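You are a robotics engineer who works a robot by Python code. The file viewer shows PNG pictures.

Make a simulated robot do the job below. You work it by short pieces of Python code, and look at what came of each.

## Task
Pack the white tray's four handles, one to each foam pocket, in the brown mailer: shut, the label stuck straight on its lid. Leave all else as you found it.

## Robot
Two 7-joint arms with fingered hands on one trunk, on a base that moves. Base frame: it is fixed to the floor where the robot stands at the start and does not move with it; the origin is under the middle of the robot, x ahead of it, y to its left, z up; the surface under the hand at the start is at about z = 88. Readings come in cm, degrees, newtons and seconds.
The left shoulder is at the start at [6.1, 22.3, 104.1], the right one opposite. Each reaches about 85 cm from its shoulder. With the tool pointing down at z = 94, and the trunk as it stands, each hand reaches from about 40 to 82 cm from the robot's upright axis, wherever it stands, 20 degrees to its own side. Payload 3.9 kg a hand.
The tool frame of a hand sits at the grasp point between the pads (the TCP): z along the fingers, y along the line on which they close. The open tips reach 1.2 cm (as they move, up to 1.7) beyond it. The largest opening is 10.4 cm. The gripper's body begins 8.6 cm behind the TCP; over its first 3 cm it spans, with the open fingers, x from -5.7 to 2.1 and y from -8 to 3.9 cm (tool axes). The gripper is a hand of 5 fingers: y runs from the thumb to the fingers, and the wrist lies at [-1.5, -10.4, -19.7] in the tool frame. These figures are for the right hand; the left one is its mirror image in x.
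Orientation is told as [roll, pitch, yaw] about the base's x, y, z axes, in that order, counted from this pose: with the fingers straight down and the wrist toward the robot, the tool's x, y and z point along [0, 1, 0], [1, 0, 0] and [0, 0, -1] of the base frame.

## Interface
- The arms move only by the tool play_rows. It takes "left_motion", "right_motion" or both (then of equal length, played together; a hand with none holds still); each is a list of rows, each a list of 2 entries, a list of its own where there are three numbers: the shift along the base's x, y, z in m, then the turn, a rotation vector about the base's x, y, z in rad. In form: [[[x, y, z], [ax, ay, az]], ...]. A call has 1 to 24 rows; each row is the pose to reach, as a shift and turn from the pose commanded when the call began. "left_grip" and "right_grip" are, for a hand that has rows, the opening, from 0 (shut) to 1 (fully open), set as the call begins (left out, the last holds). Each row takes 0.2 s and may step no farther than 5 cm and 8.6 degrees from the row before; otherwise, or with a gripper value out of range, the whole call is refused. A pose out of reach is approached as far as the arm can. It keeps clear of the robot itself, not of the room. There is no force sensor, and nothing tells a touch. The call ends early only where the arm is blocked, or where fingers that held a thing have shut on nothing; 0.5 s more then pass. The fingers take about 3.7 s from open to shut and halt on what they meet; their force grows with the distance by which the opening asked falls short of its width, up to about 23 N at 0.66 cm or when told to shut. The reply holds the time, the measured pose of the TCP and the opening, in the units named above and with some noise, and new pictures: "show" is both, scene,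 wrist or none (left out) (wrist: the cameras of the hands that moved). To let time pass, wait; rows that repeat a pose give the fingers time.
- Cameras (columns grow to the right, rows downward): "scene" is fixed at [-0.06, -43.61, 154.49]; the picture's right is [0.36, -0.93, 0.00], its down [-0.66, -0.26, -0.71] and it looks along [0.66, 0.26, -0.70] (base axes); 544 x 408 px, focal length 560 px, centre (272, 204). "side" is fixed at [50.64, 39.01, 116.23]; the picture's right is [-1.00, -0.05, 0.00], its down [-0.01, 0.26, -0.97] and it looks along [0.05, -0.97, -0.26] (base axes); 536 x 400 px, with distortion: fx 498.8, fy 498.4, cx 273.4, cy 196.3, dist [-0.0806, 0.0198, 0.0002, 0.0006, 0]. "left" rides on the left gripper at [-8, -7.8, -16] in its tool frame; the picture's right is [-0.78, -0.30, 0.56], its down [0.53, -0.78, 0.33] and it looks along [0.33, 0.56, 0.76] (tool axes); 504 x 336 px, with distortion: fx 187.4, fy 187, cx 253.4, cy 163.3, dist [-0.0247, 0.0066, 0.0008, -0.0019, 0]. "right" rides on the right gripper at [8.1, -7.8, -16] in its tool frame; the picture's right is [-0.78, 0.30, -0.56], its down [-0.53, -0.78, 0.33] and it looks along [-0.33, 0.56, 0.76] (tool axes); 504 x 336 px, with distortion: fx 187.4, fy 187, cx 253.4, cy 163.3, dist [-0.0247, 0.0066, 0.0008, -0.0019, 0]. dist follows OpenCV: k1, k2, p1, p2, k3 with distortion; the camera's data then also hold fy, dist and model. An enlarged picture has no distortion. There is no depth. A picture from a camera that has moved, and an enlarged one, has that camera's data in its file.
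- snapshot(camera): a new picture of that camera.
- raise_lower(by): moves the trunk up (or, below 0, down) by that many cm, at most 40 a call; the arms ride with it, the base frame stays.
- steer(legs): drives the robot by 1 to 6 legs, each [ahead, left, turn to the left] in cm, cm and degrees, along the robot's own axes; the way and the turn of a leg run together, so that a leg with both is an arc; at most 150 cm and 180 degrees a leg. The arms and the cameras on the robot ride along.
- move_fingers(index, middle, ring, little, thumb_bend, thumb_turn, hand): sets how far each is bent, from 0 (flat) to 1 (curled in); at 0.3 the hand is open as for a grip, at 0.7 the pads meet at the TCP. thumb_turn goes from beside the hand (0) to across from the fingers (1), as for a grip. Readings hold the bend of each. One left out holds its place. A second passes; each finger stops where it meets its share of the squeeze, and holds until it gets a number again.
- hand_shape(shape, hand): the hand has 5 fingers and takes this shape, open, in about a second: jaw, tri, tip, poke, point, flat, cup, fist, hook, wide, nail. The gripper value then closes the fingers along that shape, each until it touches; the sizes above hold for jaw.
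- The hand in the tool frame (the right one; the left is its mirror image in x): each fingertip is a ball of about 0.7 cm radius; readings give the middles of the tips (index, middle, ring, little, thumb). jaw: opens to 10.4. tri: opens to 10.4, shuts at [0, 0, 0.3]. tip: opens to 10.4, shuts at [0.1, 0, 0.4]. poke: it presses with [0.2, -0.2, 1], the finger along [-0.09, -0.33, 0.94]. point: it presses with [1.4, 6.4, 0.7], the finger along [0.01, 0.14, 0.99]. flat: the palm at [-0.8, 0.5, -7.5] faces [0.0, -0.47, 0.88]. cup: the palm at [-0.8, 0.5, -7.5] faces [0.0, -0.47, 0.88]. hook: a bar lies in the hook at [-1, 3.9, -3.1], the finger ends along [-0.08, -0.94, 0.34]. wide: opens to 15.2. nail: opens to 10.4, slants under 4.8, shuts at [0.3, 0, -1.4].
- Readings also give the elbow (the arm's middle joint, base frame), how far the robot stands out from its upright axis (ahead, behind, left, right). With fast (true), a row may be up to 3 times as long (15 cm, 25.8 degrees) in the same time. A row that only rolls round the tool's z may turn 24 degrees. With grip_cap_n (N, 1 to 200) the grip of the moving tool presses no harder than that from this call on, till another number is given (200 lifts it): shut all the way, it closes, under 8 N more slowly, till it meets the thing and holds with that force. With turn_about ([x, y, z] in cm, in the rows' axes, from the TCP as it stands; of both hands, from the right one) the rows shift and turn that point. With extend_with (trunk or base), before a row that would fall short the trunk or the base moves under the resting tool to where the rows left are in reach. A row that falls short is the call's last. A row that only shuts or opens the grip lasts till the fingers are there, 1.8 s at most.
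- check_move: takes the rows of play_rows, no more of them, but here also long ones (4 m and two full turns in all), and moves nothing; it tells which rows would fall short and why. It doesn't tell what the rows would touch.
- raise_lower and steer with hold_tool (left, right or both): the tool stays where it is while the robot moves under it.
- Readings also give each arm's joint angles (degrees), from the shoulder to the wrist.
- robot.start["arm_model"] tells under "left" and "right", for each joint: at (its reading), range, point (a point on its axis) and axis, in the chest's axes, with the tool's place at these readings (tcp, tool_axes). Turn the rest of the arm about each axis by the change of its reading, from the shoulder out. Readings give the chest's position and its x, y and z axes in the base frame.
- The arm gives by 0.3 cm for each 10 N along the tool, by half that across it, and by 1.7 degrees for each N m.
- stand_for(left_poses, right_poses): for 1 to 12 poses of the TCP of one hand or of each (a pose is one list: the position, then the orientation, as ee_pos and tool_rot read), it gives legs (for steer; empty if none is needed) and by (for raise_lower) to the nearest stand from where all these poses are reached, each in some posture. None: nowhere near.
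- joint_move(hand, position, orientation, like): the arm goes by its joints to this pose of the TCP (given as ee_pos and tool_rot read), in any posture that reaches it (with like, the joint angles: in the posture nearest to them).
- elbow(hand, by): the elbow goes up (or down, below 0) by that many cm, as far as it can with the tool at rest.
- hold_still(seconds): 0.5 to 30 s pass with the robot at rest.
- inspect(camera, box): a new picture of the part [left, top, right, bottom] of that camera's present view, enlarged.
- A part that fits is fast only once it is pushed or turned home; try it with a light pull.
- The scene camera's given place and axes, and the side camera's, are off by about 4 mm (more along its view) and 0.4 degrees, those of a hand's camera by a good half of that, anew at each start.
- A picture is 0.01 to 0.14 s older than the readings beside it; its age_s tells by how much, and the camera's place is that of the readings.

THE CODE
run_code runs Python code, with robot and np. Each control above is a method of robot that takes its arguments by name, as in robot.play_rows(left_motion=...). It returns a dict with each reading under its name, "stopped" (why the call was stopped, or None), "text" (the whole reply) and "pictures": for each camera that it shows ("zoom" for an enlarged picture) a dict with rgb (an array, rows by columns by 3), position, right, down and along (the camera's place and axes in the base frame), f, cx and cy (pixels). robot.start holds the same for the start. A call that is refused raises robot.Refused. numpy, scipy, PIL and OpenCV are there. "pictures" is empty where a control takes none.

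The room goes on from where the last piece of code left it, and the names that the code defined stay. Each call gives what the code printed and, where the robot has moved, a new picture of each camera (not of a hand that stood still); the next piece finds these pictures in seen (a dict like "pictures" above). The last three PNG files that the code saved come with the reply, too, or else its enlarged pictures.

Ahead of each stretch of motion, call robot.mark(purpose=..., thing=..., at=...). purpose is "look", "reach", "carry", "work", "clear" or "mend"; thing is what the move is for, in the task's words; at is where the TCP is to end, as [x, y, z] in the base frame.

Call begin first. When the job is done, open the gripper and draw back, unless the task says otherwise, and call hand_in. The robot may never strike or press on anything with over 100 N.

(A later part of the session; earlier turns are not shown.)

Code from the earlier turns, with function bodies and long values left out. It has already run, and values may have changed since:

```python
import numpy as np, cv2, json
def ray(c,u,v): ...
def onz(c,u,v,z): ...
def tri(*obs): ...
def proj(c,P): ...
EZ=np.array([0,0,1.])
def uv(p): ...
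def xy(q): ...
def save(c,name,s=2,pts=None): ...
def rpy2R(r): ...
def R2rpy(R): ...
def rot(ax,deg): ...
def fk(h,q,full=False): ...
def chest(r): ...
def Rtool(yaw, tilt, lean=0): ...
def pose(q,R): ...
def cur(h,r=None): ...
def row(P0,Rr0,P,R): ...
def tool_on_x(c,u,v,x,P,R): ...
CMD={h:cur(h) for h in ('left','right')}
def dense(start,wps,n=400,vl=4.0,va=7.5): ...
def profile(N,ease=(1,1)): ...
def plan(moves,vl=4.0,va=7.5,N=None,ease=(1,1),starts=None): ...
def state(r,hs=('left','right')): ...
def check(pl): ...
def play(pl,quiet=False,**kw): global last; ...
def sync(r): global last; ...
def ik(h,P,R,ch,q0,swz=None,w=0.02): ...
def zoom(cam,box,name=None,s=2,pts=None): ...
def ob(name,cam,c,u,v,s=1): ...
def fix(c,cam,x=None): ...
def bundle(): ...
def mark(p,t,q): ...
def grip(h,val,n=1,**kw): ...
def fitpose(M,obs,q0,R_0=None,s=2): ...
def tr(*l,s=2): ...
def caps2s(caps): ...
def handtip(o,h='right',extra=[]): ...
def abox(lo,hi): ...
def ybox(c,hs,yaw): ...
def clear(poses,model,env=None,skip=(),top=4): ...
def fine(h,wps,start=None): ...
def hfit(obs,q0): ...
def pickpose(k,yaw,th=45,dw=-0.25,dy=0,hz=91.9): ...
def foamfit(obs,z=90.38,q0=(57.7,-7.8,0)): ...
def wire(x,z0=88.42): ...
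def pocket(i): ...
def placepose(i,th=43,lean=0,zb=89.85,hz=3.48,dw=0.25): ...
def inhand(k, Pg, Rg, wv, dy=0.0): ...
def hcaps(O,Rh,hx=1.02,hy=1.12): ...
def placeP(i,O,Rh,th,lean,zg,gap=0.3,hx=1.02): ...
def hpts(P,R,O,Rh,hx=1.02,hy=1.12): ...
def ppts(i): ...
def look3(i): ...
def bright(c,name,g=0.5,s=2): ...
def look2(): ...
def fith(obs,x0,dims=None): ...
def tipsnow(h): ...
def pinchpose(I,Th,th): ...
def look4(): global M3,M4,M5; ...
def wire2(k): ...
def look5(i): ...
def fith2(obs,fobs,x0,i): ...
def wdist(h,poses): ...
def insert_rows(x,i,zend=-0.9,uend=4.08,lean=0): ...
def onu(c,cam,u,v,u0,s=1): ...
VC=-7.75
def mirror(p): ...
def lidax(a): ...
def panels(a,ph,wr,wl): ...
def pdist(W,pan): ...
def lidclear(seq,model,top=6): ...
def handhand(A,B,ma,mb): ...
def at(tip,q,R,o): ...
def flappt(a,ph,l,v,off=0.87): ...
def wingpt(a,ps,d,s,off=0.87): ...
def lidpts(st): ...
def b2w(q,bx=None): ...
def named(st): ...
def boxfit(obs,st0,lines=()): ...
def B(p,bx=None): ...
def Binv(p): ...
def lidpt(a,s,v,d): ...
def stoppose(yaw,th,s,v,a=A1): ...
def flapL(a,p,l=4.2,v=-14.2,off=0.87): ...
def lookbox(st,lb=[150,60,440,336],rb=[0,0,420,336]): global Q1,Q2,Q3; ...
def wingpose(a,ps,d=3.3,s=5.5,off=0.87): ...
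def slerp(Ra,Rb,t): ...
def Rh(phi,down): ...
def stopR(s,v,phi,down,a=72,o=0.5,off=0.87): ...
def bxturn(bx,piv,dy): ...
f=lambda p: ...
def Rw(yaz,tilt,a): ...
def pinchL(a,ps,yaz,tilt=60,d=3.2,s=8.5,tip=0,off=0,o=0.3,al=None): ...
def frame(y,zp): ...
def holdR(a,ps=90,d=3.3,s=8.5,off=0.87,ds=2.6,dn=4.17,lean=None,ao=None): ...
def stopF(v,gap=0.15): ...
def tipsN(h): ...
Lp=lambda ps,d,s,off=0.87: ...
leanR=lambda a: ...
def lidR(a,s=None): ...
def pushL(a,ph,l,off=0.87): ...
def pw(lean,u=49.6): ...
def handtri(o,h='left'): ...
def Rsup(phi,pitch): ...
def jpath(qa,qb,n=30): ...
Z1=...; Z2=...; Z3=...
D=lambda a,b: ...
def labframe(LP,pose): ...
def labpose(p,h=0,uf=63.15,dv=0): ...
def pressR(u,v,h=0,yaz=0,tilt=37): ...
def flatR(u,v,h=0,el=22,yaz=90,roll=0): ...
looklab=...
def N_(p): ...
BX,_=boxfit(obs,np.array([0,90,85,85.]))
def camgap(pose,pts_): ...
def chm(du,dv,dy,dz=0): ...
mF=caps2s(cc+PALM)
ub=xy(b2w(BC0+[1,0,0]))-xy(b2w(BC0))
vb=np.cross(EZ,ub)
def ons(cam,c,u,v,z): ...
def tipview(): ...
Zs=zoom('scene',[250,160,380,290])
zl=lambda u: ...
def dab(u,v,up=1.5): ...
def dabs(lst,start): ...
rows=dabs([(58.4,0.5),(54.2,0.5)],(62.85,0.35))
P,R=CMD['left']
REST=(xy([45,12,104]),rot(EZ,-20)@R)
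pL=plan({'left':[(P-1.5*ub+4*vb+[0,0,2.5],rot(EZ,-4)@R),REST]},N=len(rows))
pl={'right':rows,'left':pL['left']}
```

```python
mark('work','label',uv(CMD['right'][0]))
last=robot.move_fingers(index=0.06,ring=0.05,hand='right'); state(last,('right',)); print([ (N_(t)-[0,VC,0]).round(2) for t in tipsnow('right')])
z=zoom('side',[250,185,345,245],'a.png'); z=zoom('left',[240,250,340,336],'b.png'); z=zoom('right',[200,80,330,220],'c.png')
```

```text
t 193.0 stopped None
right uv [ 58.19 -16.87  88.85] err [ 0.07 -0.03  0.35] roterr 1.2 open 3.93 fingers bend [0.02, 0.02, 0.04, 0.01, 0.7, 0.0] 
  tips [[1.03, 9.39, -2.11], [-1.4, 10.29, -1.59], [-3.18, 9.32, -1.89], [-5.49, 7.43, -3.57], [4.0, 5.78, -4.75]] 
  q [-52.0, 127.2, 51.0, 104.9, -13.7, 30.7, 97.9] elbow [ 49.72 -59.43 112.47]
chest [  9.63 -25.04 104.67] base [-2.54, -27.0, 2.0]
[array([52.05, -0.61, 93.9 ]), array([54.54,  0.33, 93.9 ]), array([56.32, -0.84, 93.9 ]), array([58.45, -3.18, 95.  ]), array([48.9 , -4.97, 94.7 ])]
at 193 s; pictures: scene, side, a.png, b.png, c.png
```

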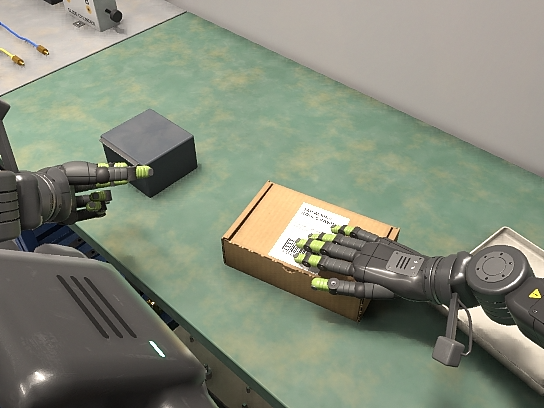

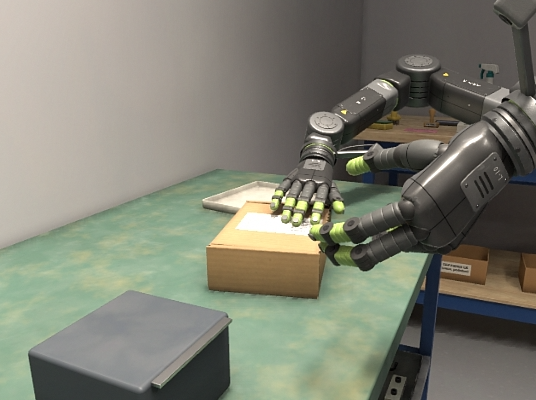

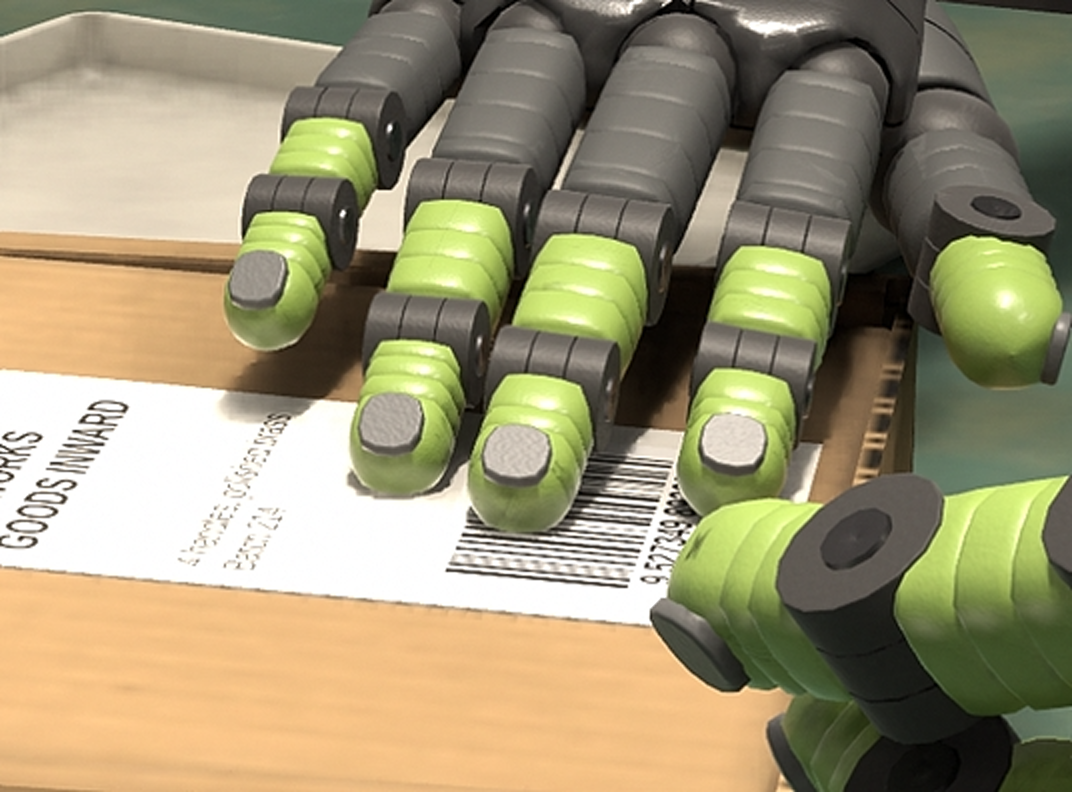

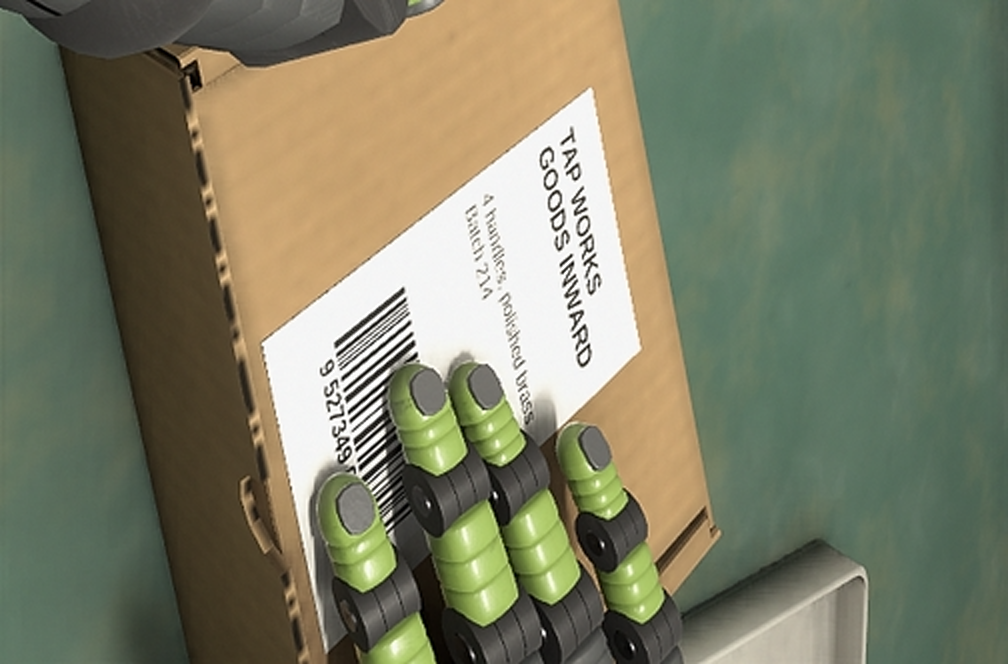

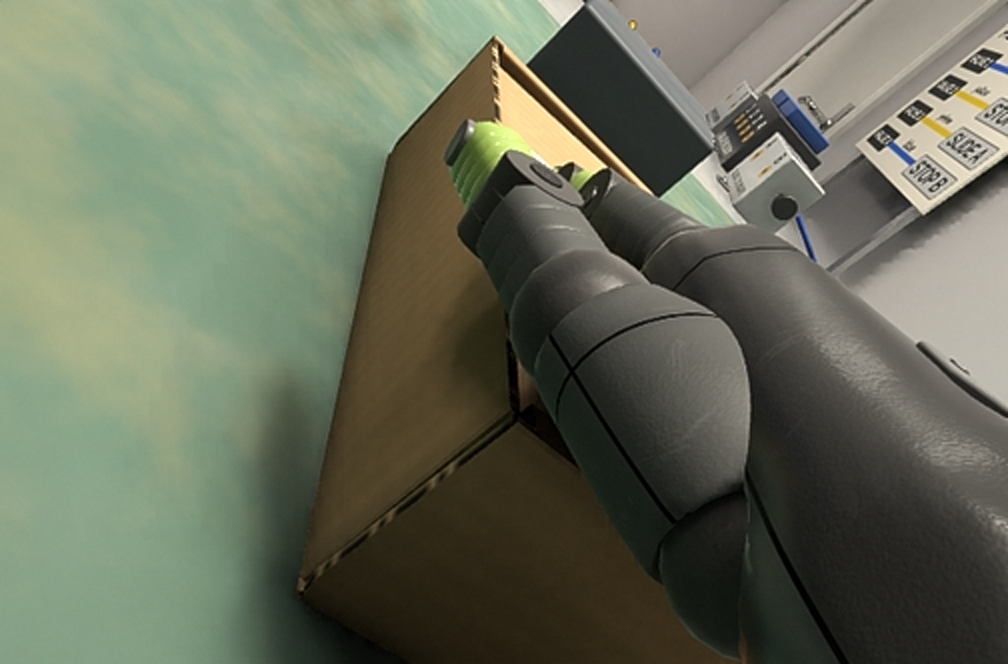

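```python
fp=lambda u,v,h:B(flatR(u,v,zl(u)+h,el=19.5,yaz=88,roll=4.5))
rows=[]; pu,pv=54.2,0.5
for u,v in [(54.1,3.1),(59.5,3.1),(59.5,-1.9),(54.1,-1.9)]:
    rows+=[fp(pu+0.1*(u-pu),pv+0.1*(v-pv),1.8),fp(u,v,1.8),fp(u,v,0.5),fp(u,v,-0.15),fp(u,v,-0.2)]; pu,pv=u,v
END=(xy([58,-32,106]),fp(54,0,0)[1])
out=plan({'right':[fp(54.1,-2.1,2.2),fp(53.5,-7,8),END]},starts={'right':rows[-1]},vl=3.6)
lidclear([(Binv(p),[-1.8,90,85,85]) for p in rows],mF,4); handhand(rows,[CMD['left']]*len(rows),mF,handtri(7.3)); clear(out['right'][2:],mF,skip=('front','lwall','rwall','back','label'))
if check({'right':rows}) and check({'right':rows[-1:]+out['right']}):
    mark('work','label',uv(rows[-1][0])); r=play({'right':rows})
    if not r['stopped']:
        mark('clear','brown mailer',uv(END[0])); r=play(out)
    looklab(sb=[215,165,410,330],lb=[200,205,350,336],db=[195,185,345,305])
```

```text
[('lid', (-0.13, 'middle', 9)), ('front', (0.52, 'index', 19)), ('flap', (0.55, 'index', 19)), ('rwall', (0.56, 'thumb', 14))]
hand-hand (18.9, 'middle', 'ttip', 1)
[('table', (12.48, 'middle', 0)), ('tray', (12.72, 'tbase', 0)), ('disp', (34.34, 'middle', 0))]
20 rows: every row is in reach
9 rows: every row is in reach
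t 197.5 stopped None
right uv [ 58.83 -19.26  89.37] err [0.11 0.16 0.33] roterr 0.8 open 3.99 fingers bend [0.04, 0.02, 0.05, 0.01, 0.7, 0.0] 
  tips [[0.89, 9.19, -2.04], [-1.47, 10.18, -1.34], [-3.13, 9.18, -1.77], [-5.49, 7.43, -3.57], [4.0, 5.78, -4.75]] 
  q [-47.2, 125.0, 47.5, 105.8, -17.6, 33.1, 100.9] elbow [ 48.51 -60.86 113.46]
chest [  9.64 -25.08 104.68] base [-2.54, -27.01, 2.0]
t 199.5 stopped None
right uv [ 57.85 -31.94 105.94] err [-0.15  0.06 -0.06] roterr 0.3 open 4.0 fingers bend [0.06, 0.05, 0.05, 0.01, 0.7, 0.0] 
  tips [[0.94, 8.95, -1.73], [-1.42, 9.93, -1.05], [-3.12, 9.23, -1.93], [-5.49, 7.43, -3.57], [3.99, 5.59, -4.7]] 
  q [-15.1, 111.0, 41.8, 101.0, -22.9, 64.6, 117.3] elbow [ 40.36 -68.79 115.32]
chest [  9.63 -25.11 104.71] base [-2.54, -27.01, 2.0]
at 199 s; pictures: scene, right, side, a.png, b.png, c.png
```

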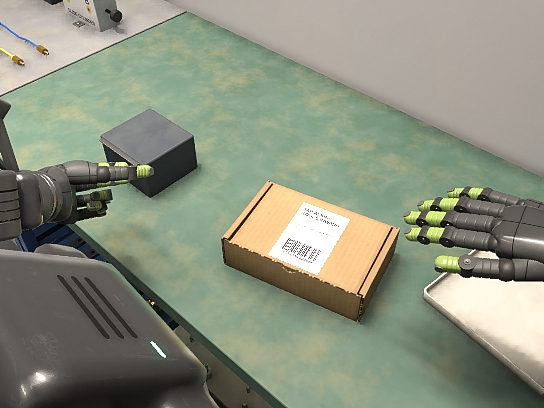

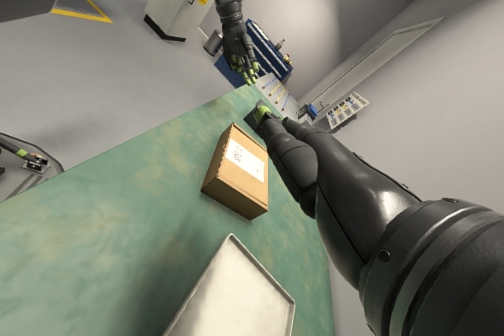

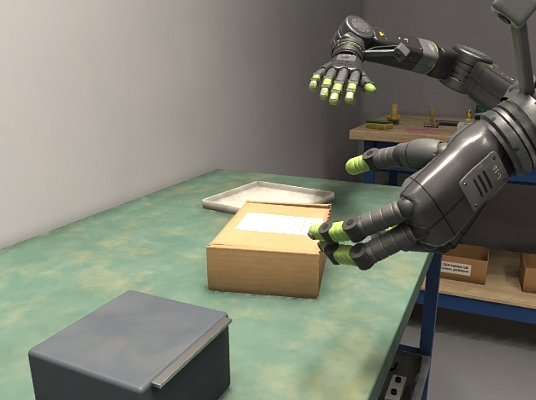

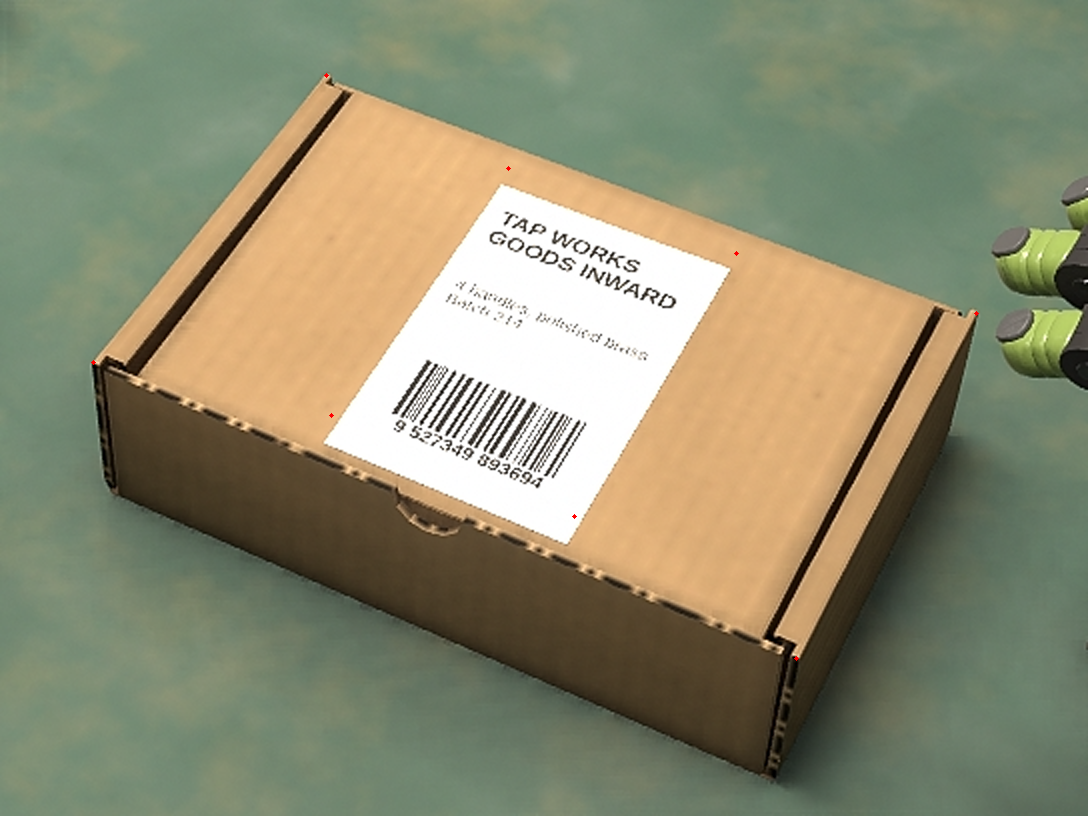

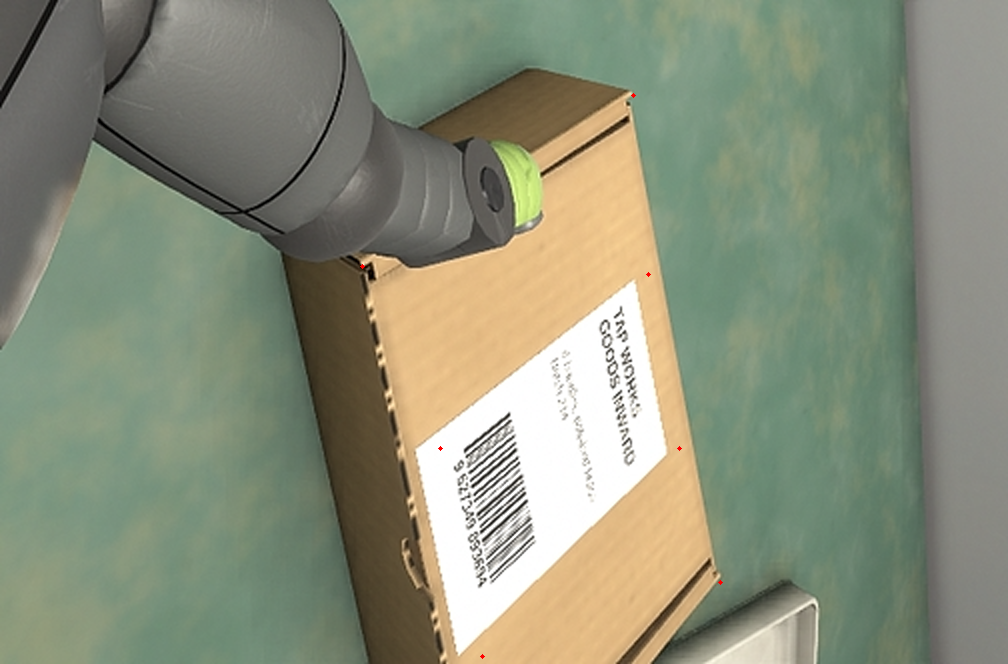

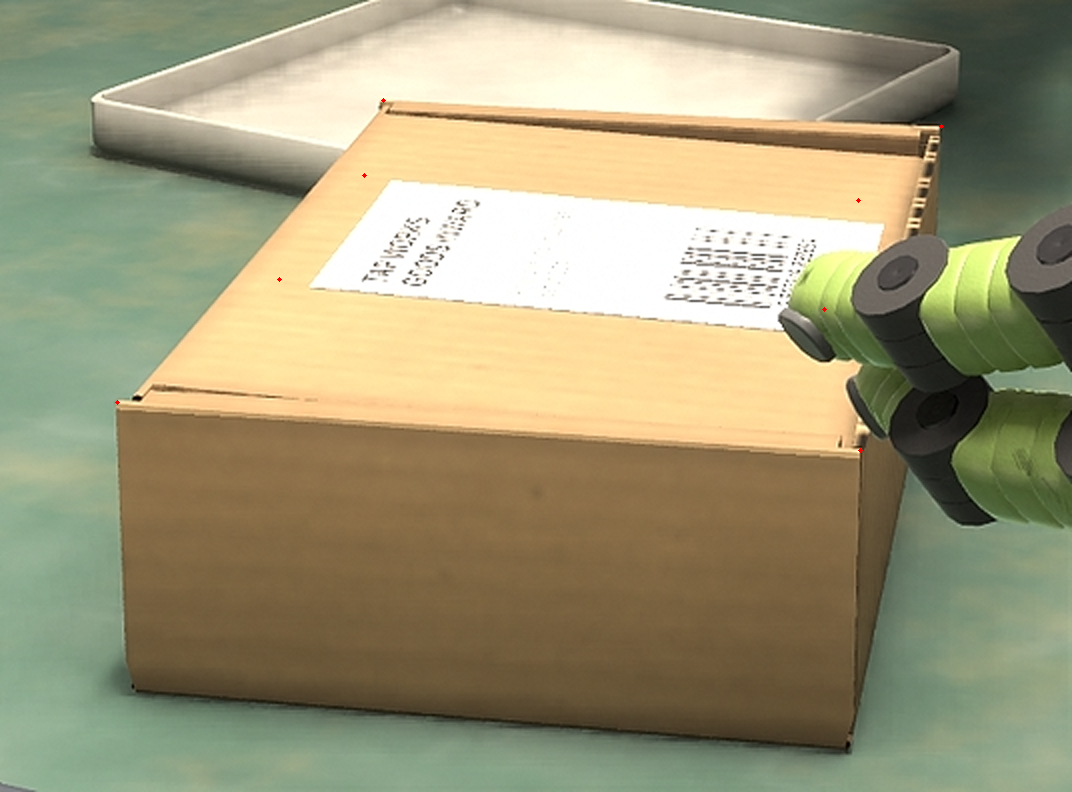

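```python
C={}
for k,l in {'FL':[('scene',Z1,501,184),('left',Z2,635,280),('side',Z3,310,288)],'FR':[('scene',Z1,730,268),('left',Z2,667,454),('side',Z3,391,180)],'NL':[('scene',Z1,323,443),('left',Z2,414,450)],'NR':[('scene',Z1,567,544),('left',Z2,457,656),('side',Z3,884,224)]}.items():
    C[k]=N_(tr(*l)[0])-[0,VC,0]; print(k,C[k].round(2))
d=(C['FL']+C['FR']-C['NL']-C['NR'])/2; print('skew',np.degrees(np.arctan2(d[1],d[0])).round(1),'box',BX)
z=zoom('scene',[262,195,358,282],'a.png'); z=zoom('right',[195,115,285,225],'b.png'); z=zoom('side',[228,200,335,245],'c.png')
```

```text
FL [62.54  3.8  94.13]
FR [62.56 -3.84 94.17]
NL [51.14  3.79 93.65]
NR [51.15 -3.87 93.7 ]
skew 0.1 box [ 2.81  0.28 13.86]
at 199 s; pictures: a.png, b.png, c.png
```

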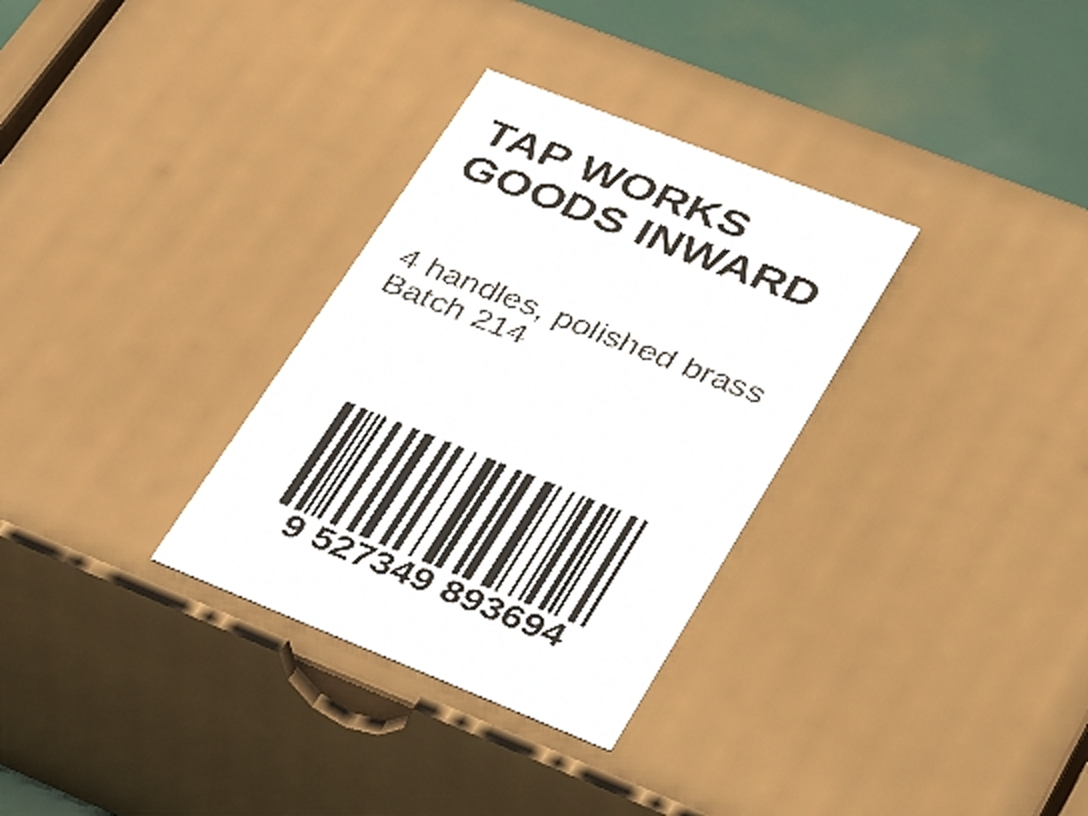

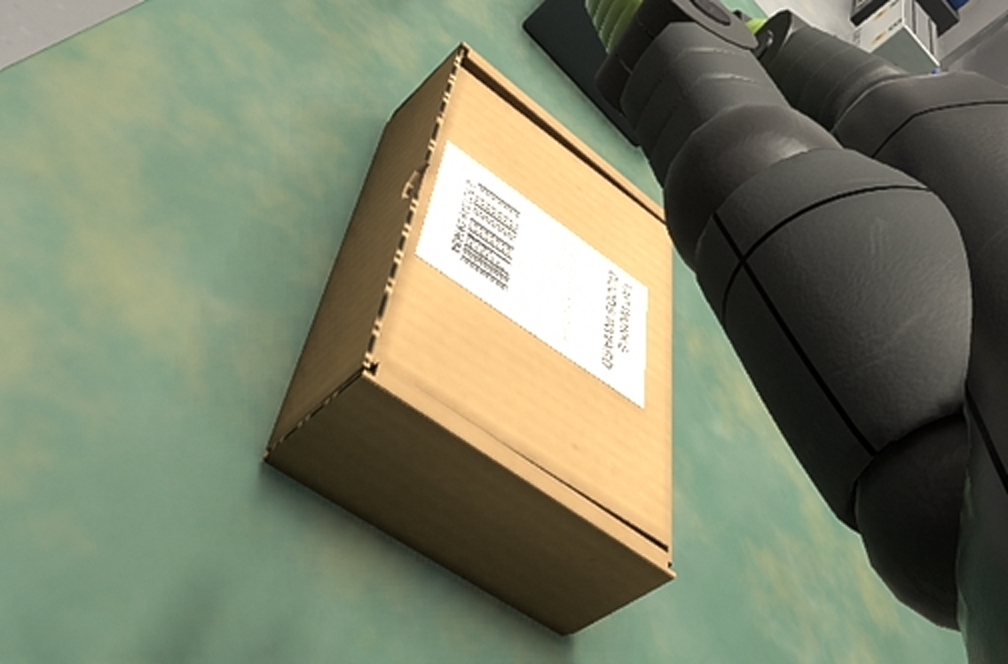

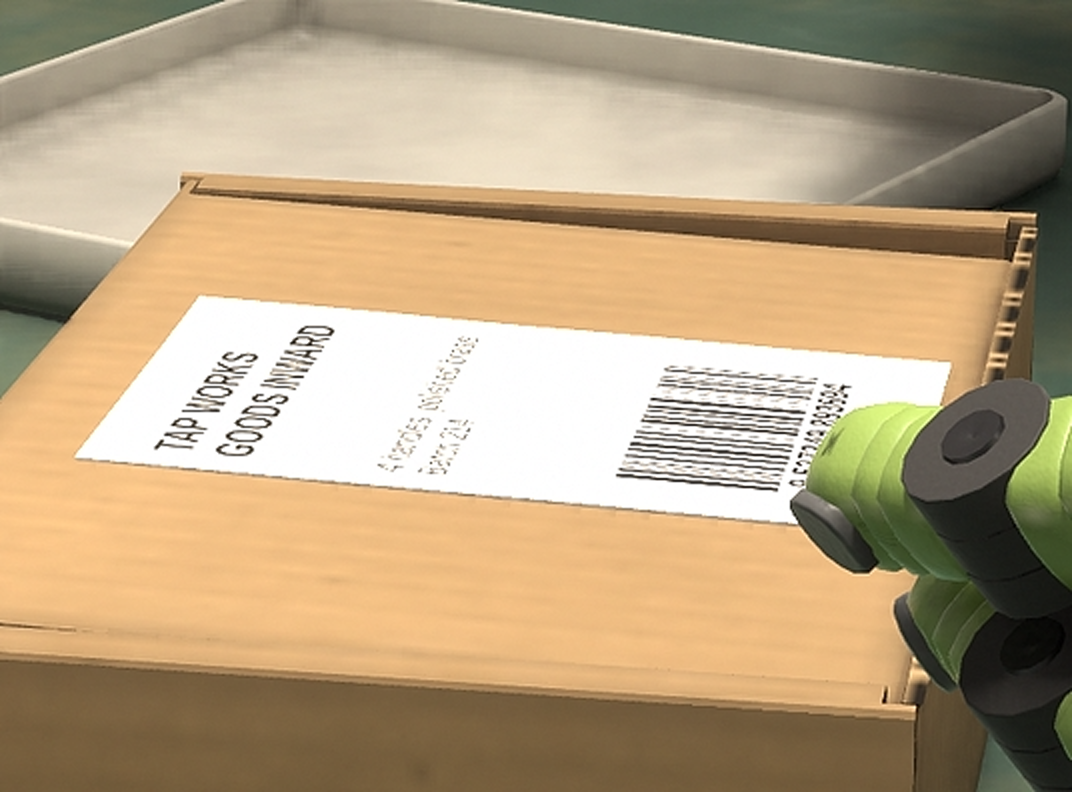

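Request:
hand_in()

```text
Handed in.
```

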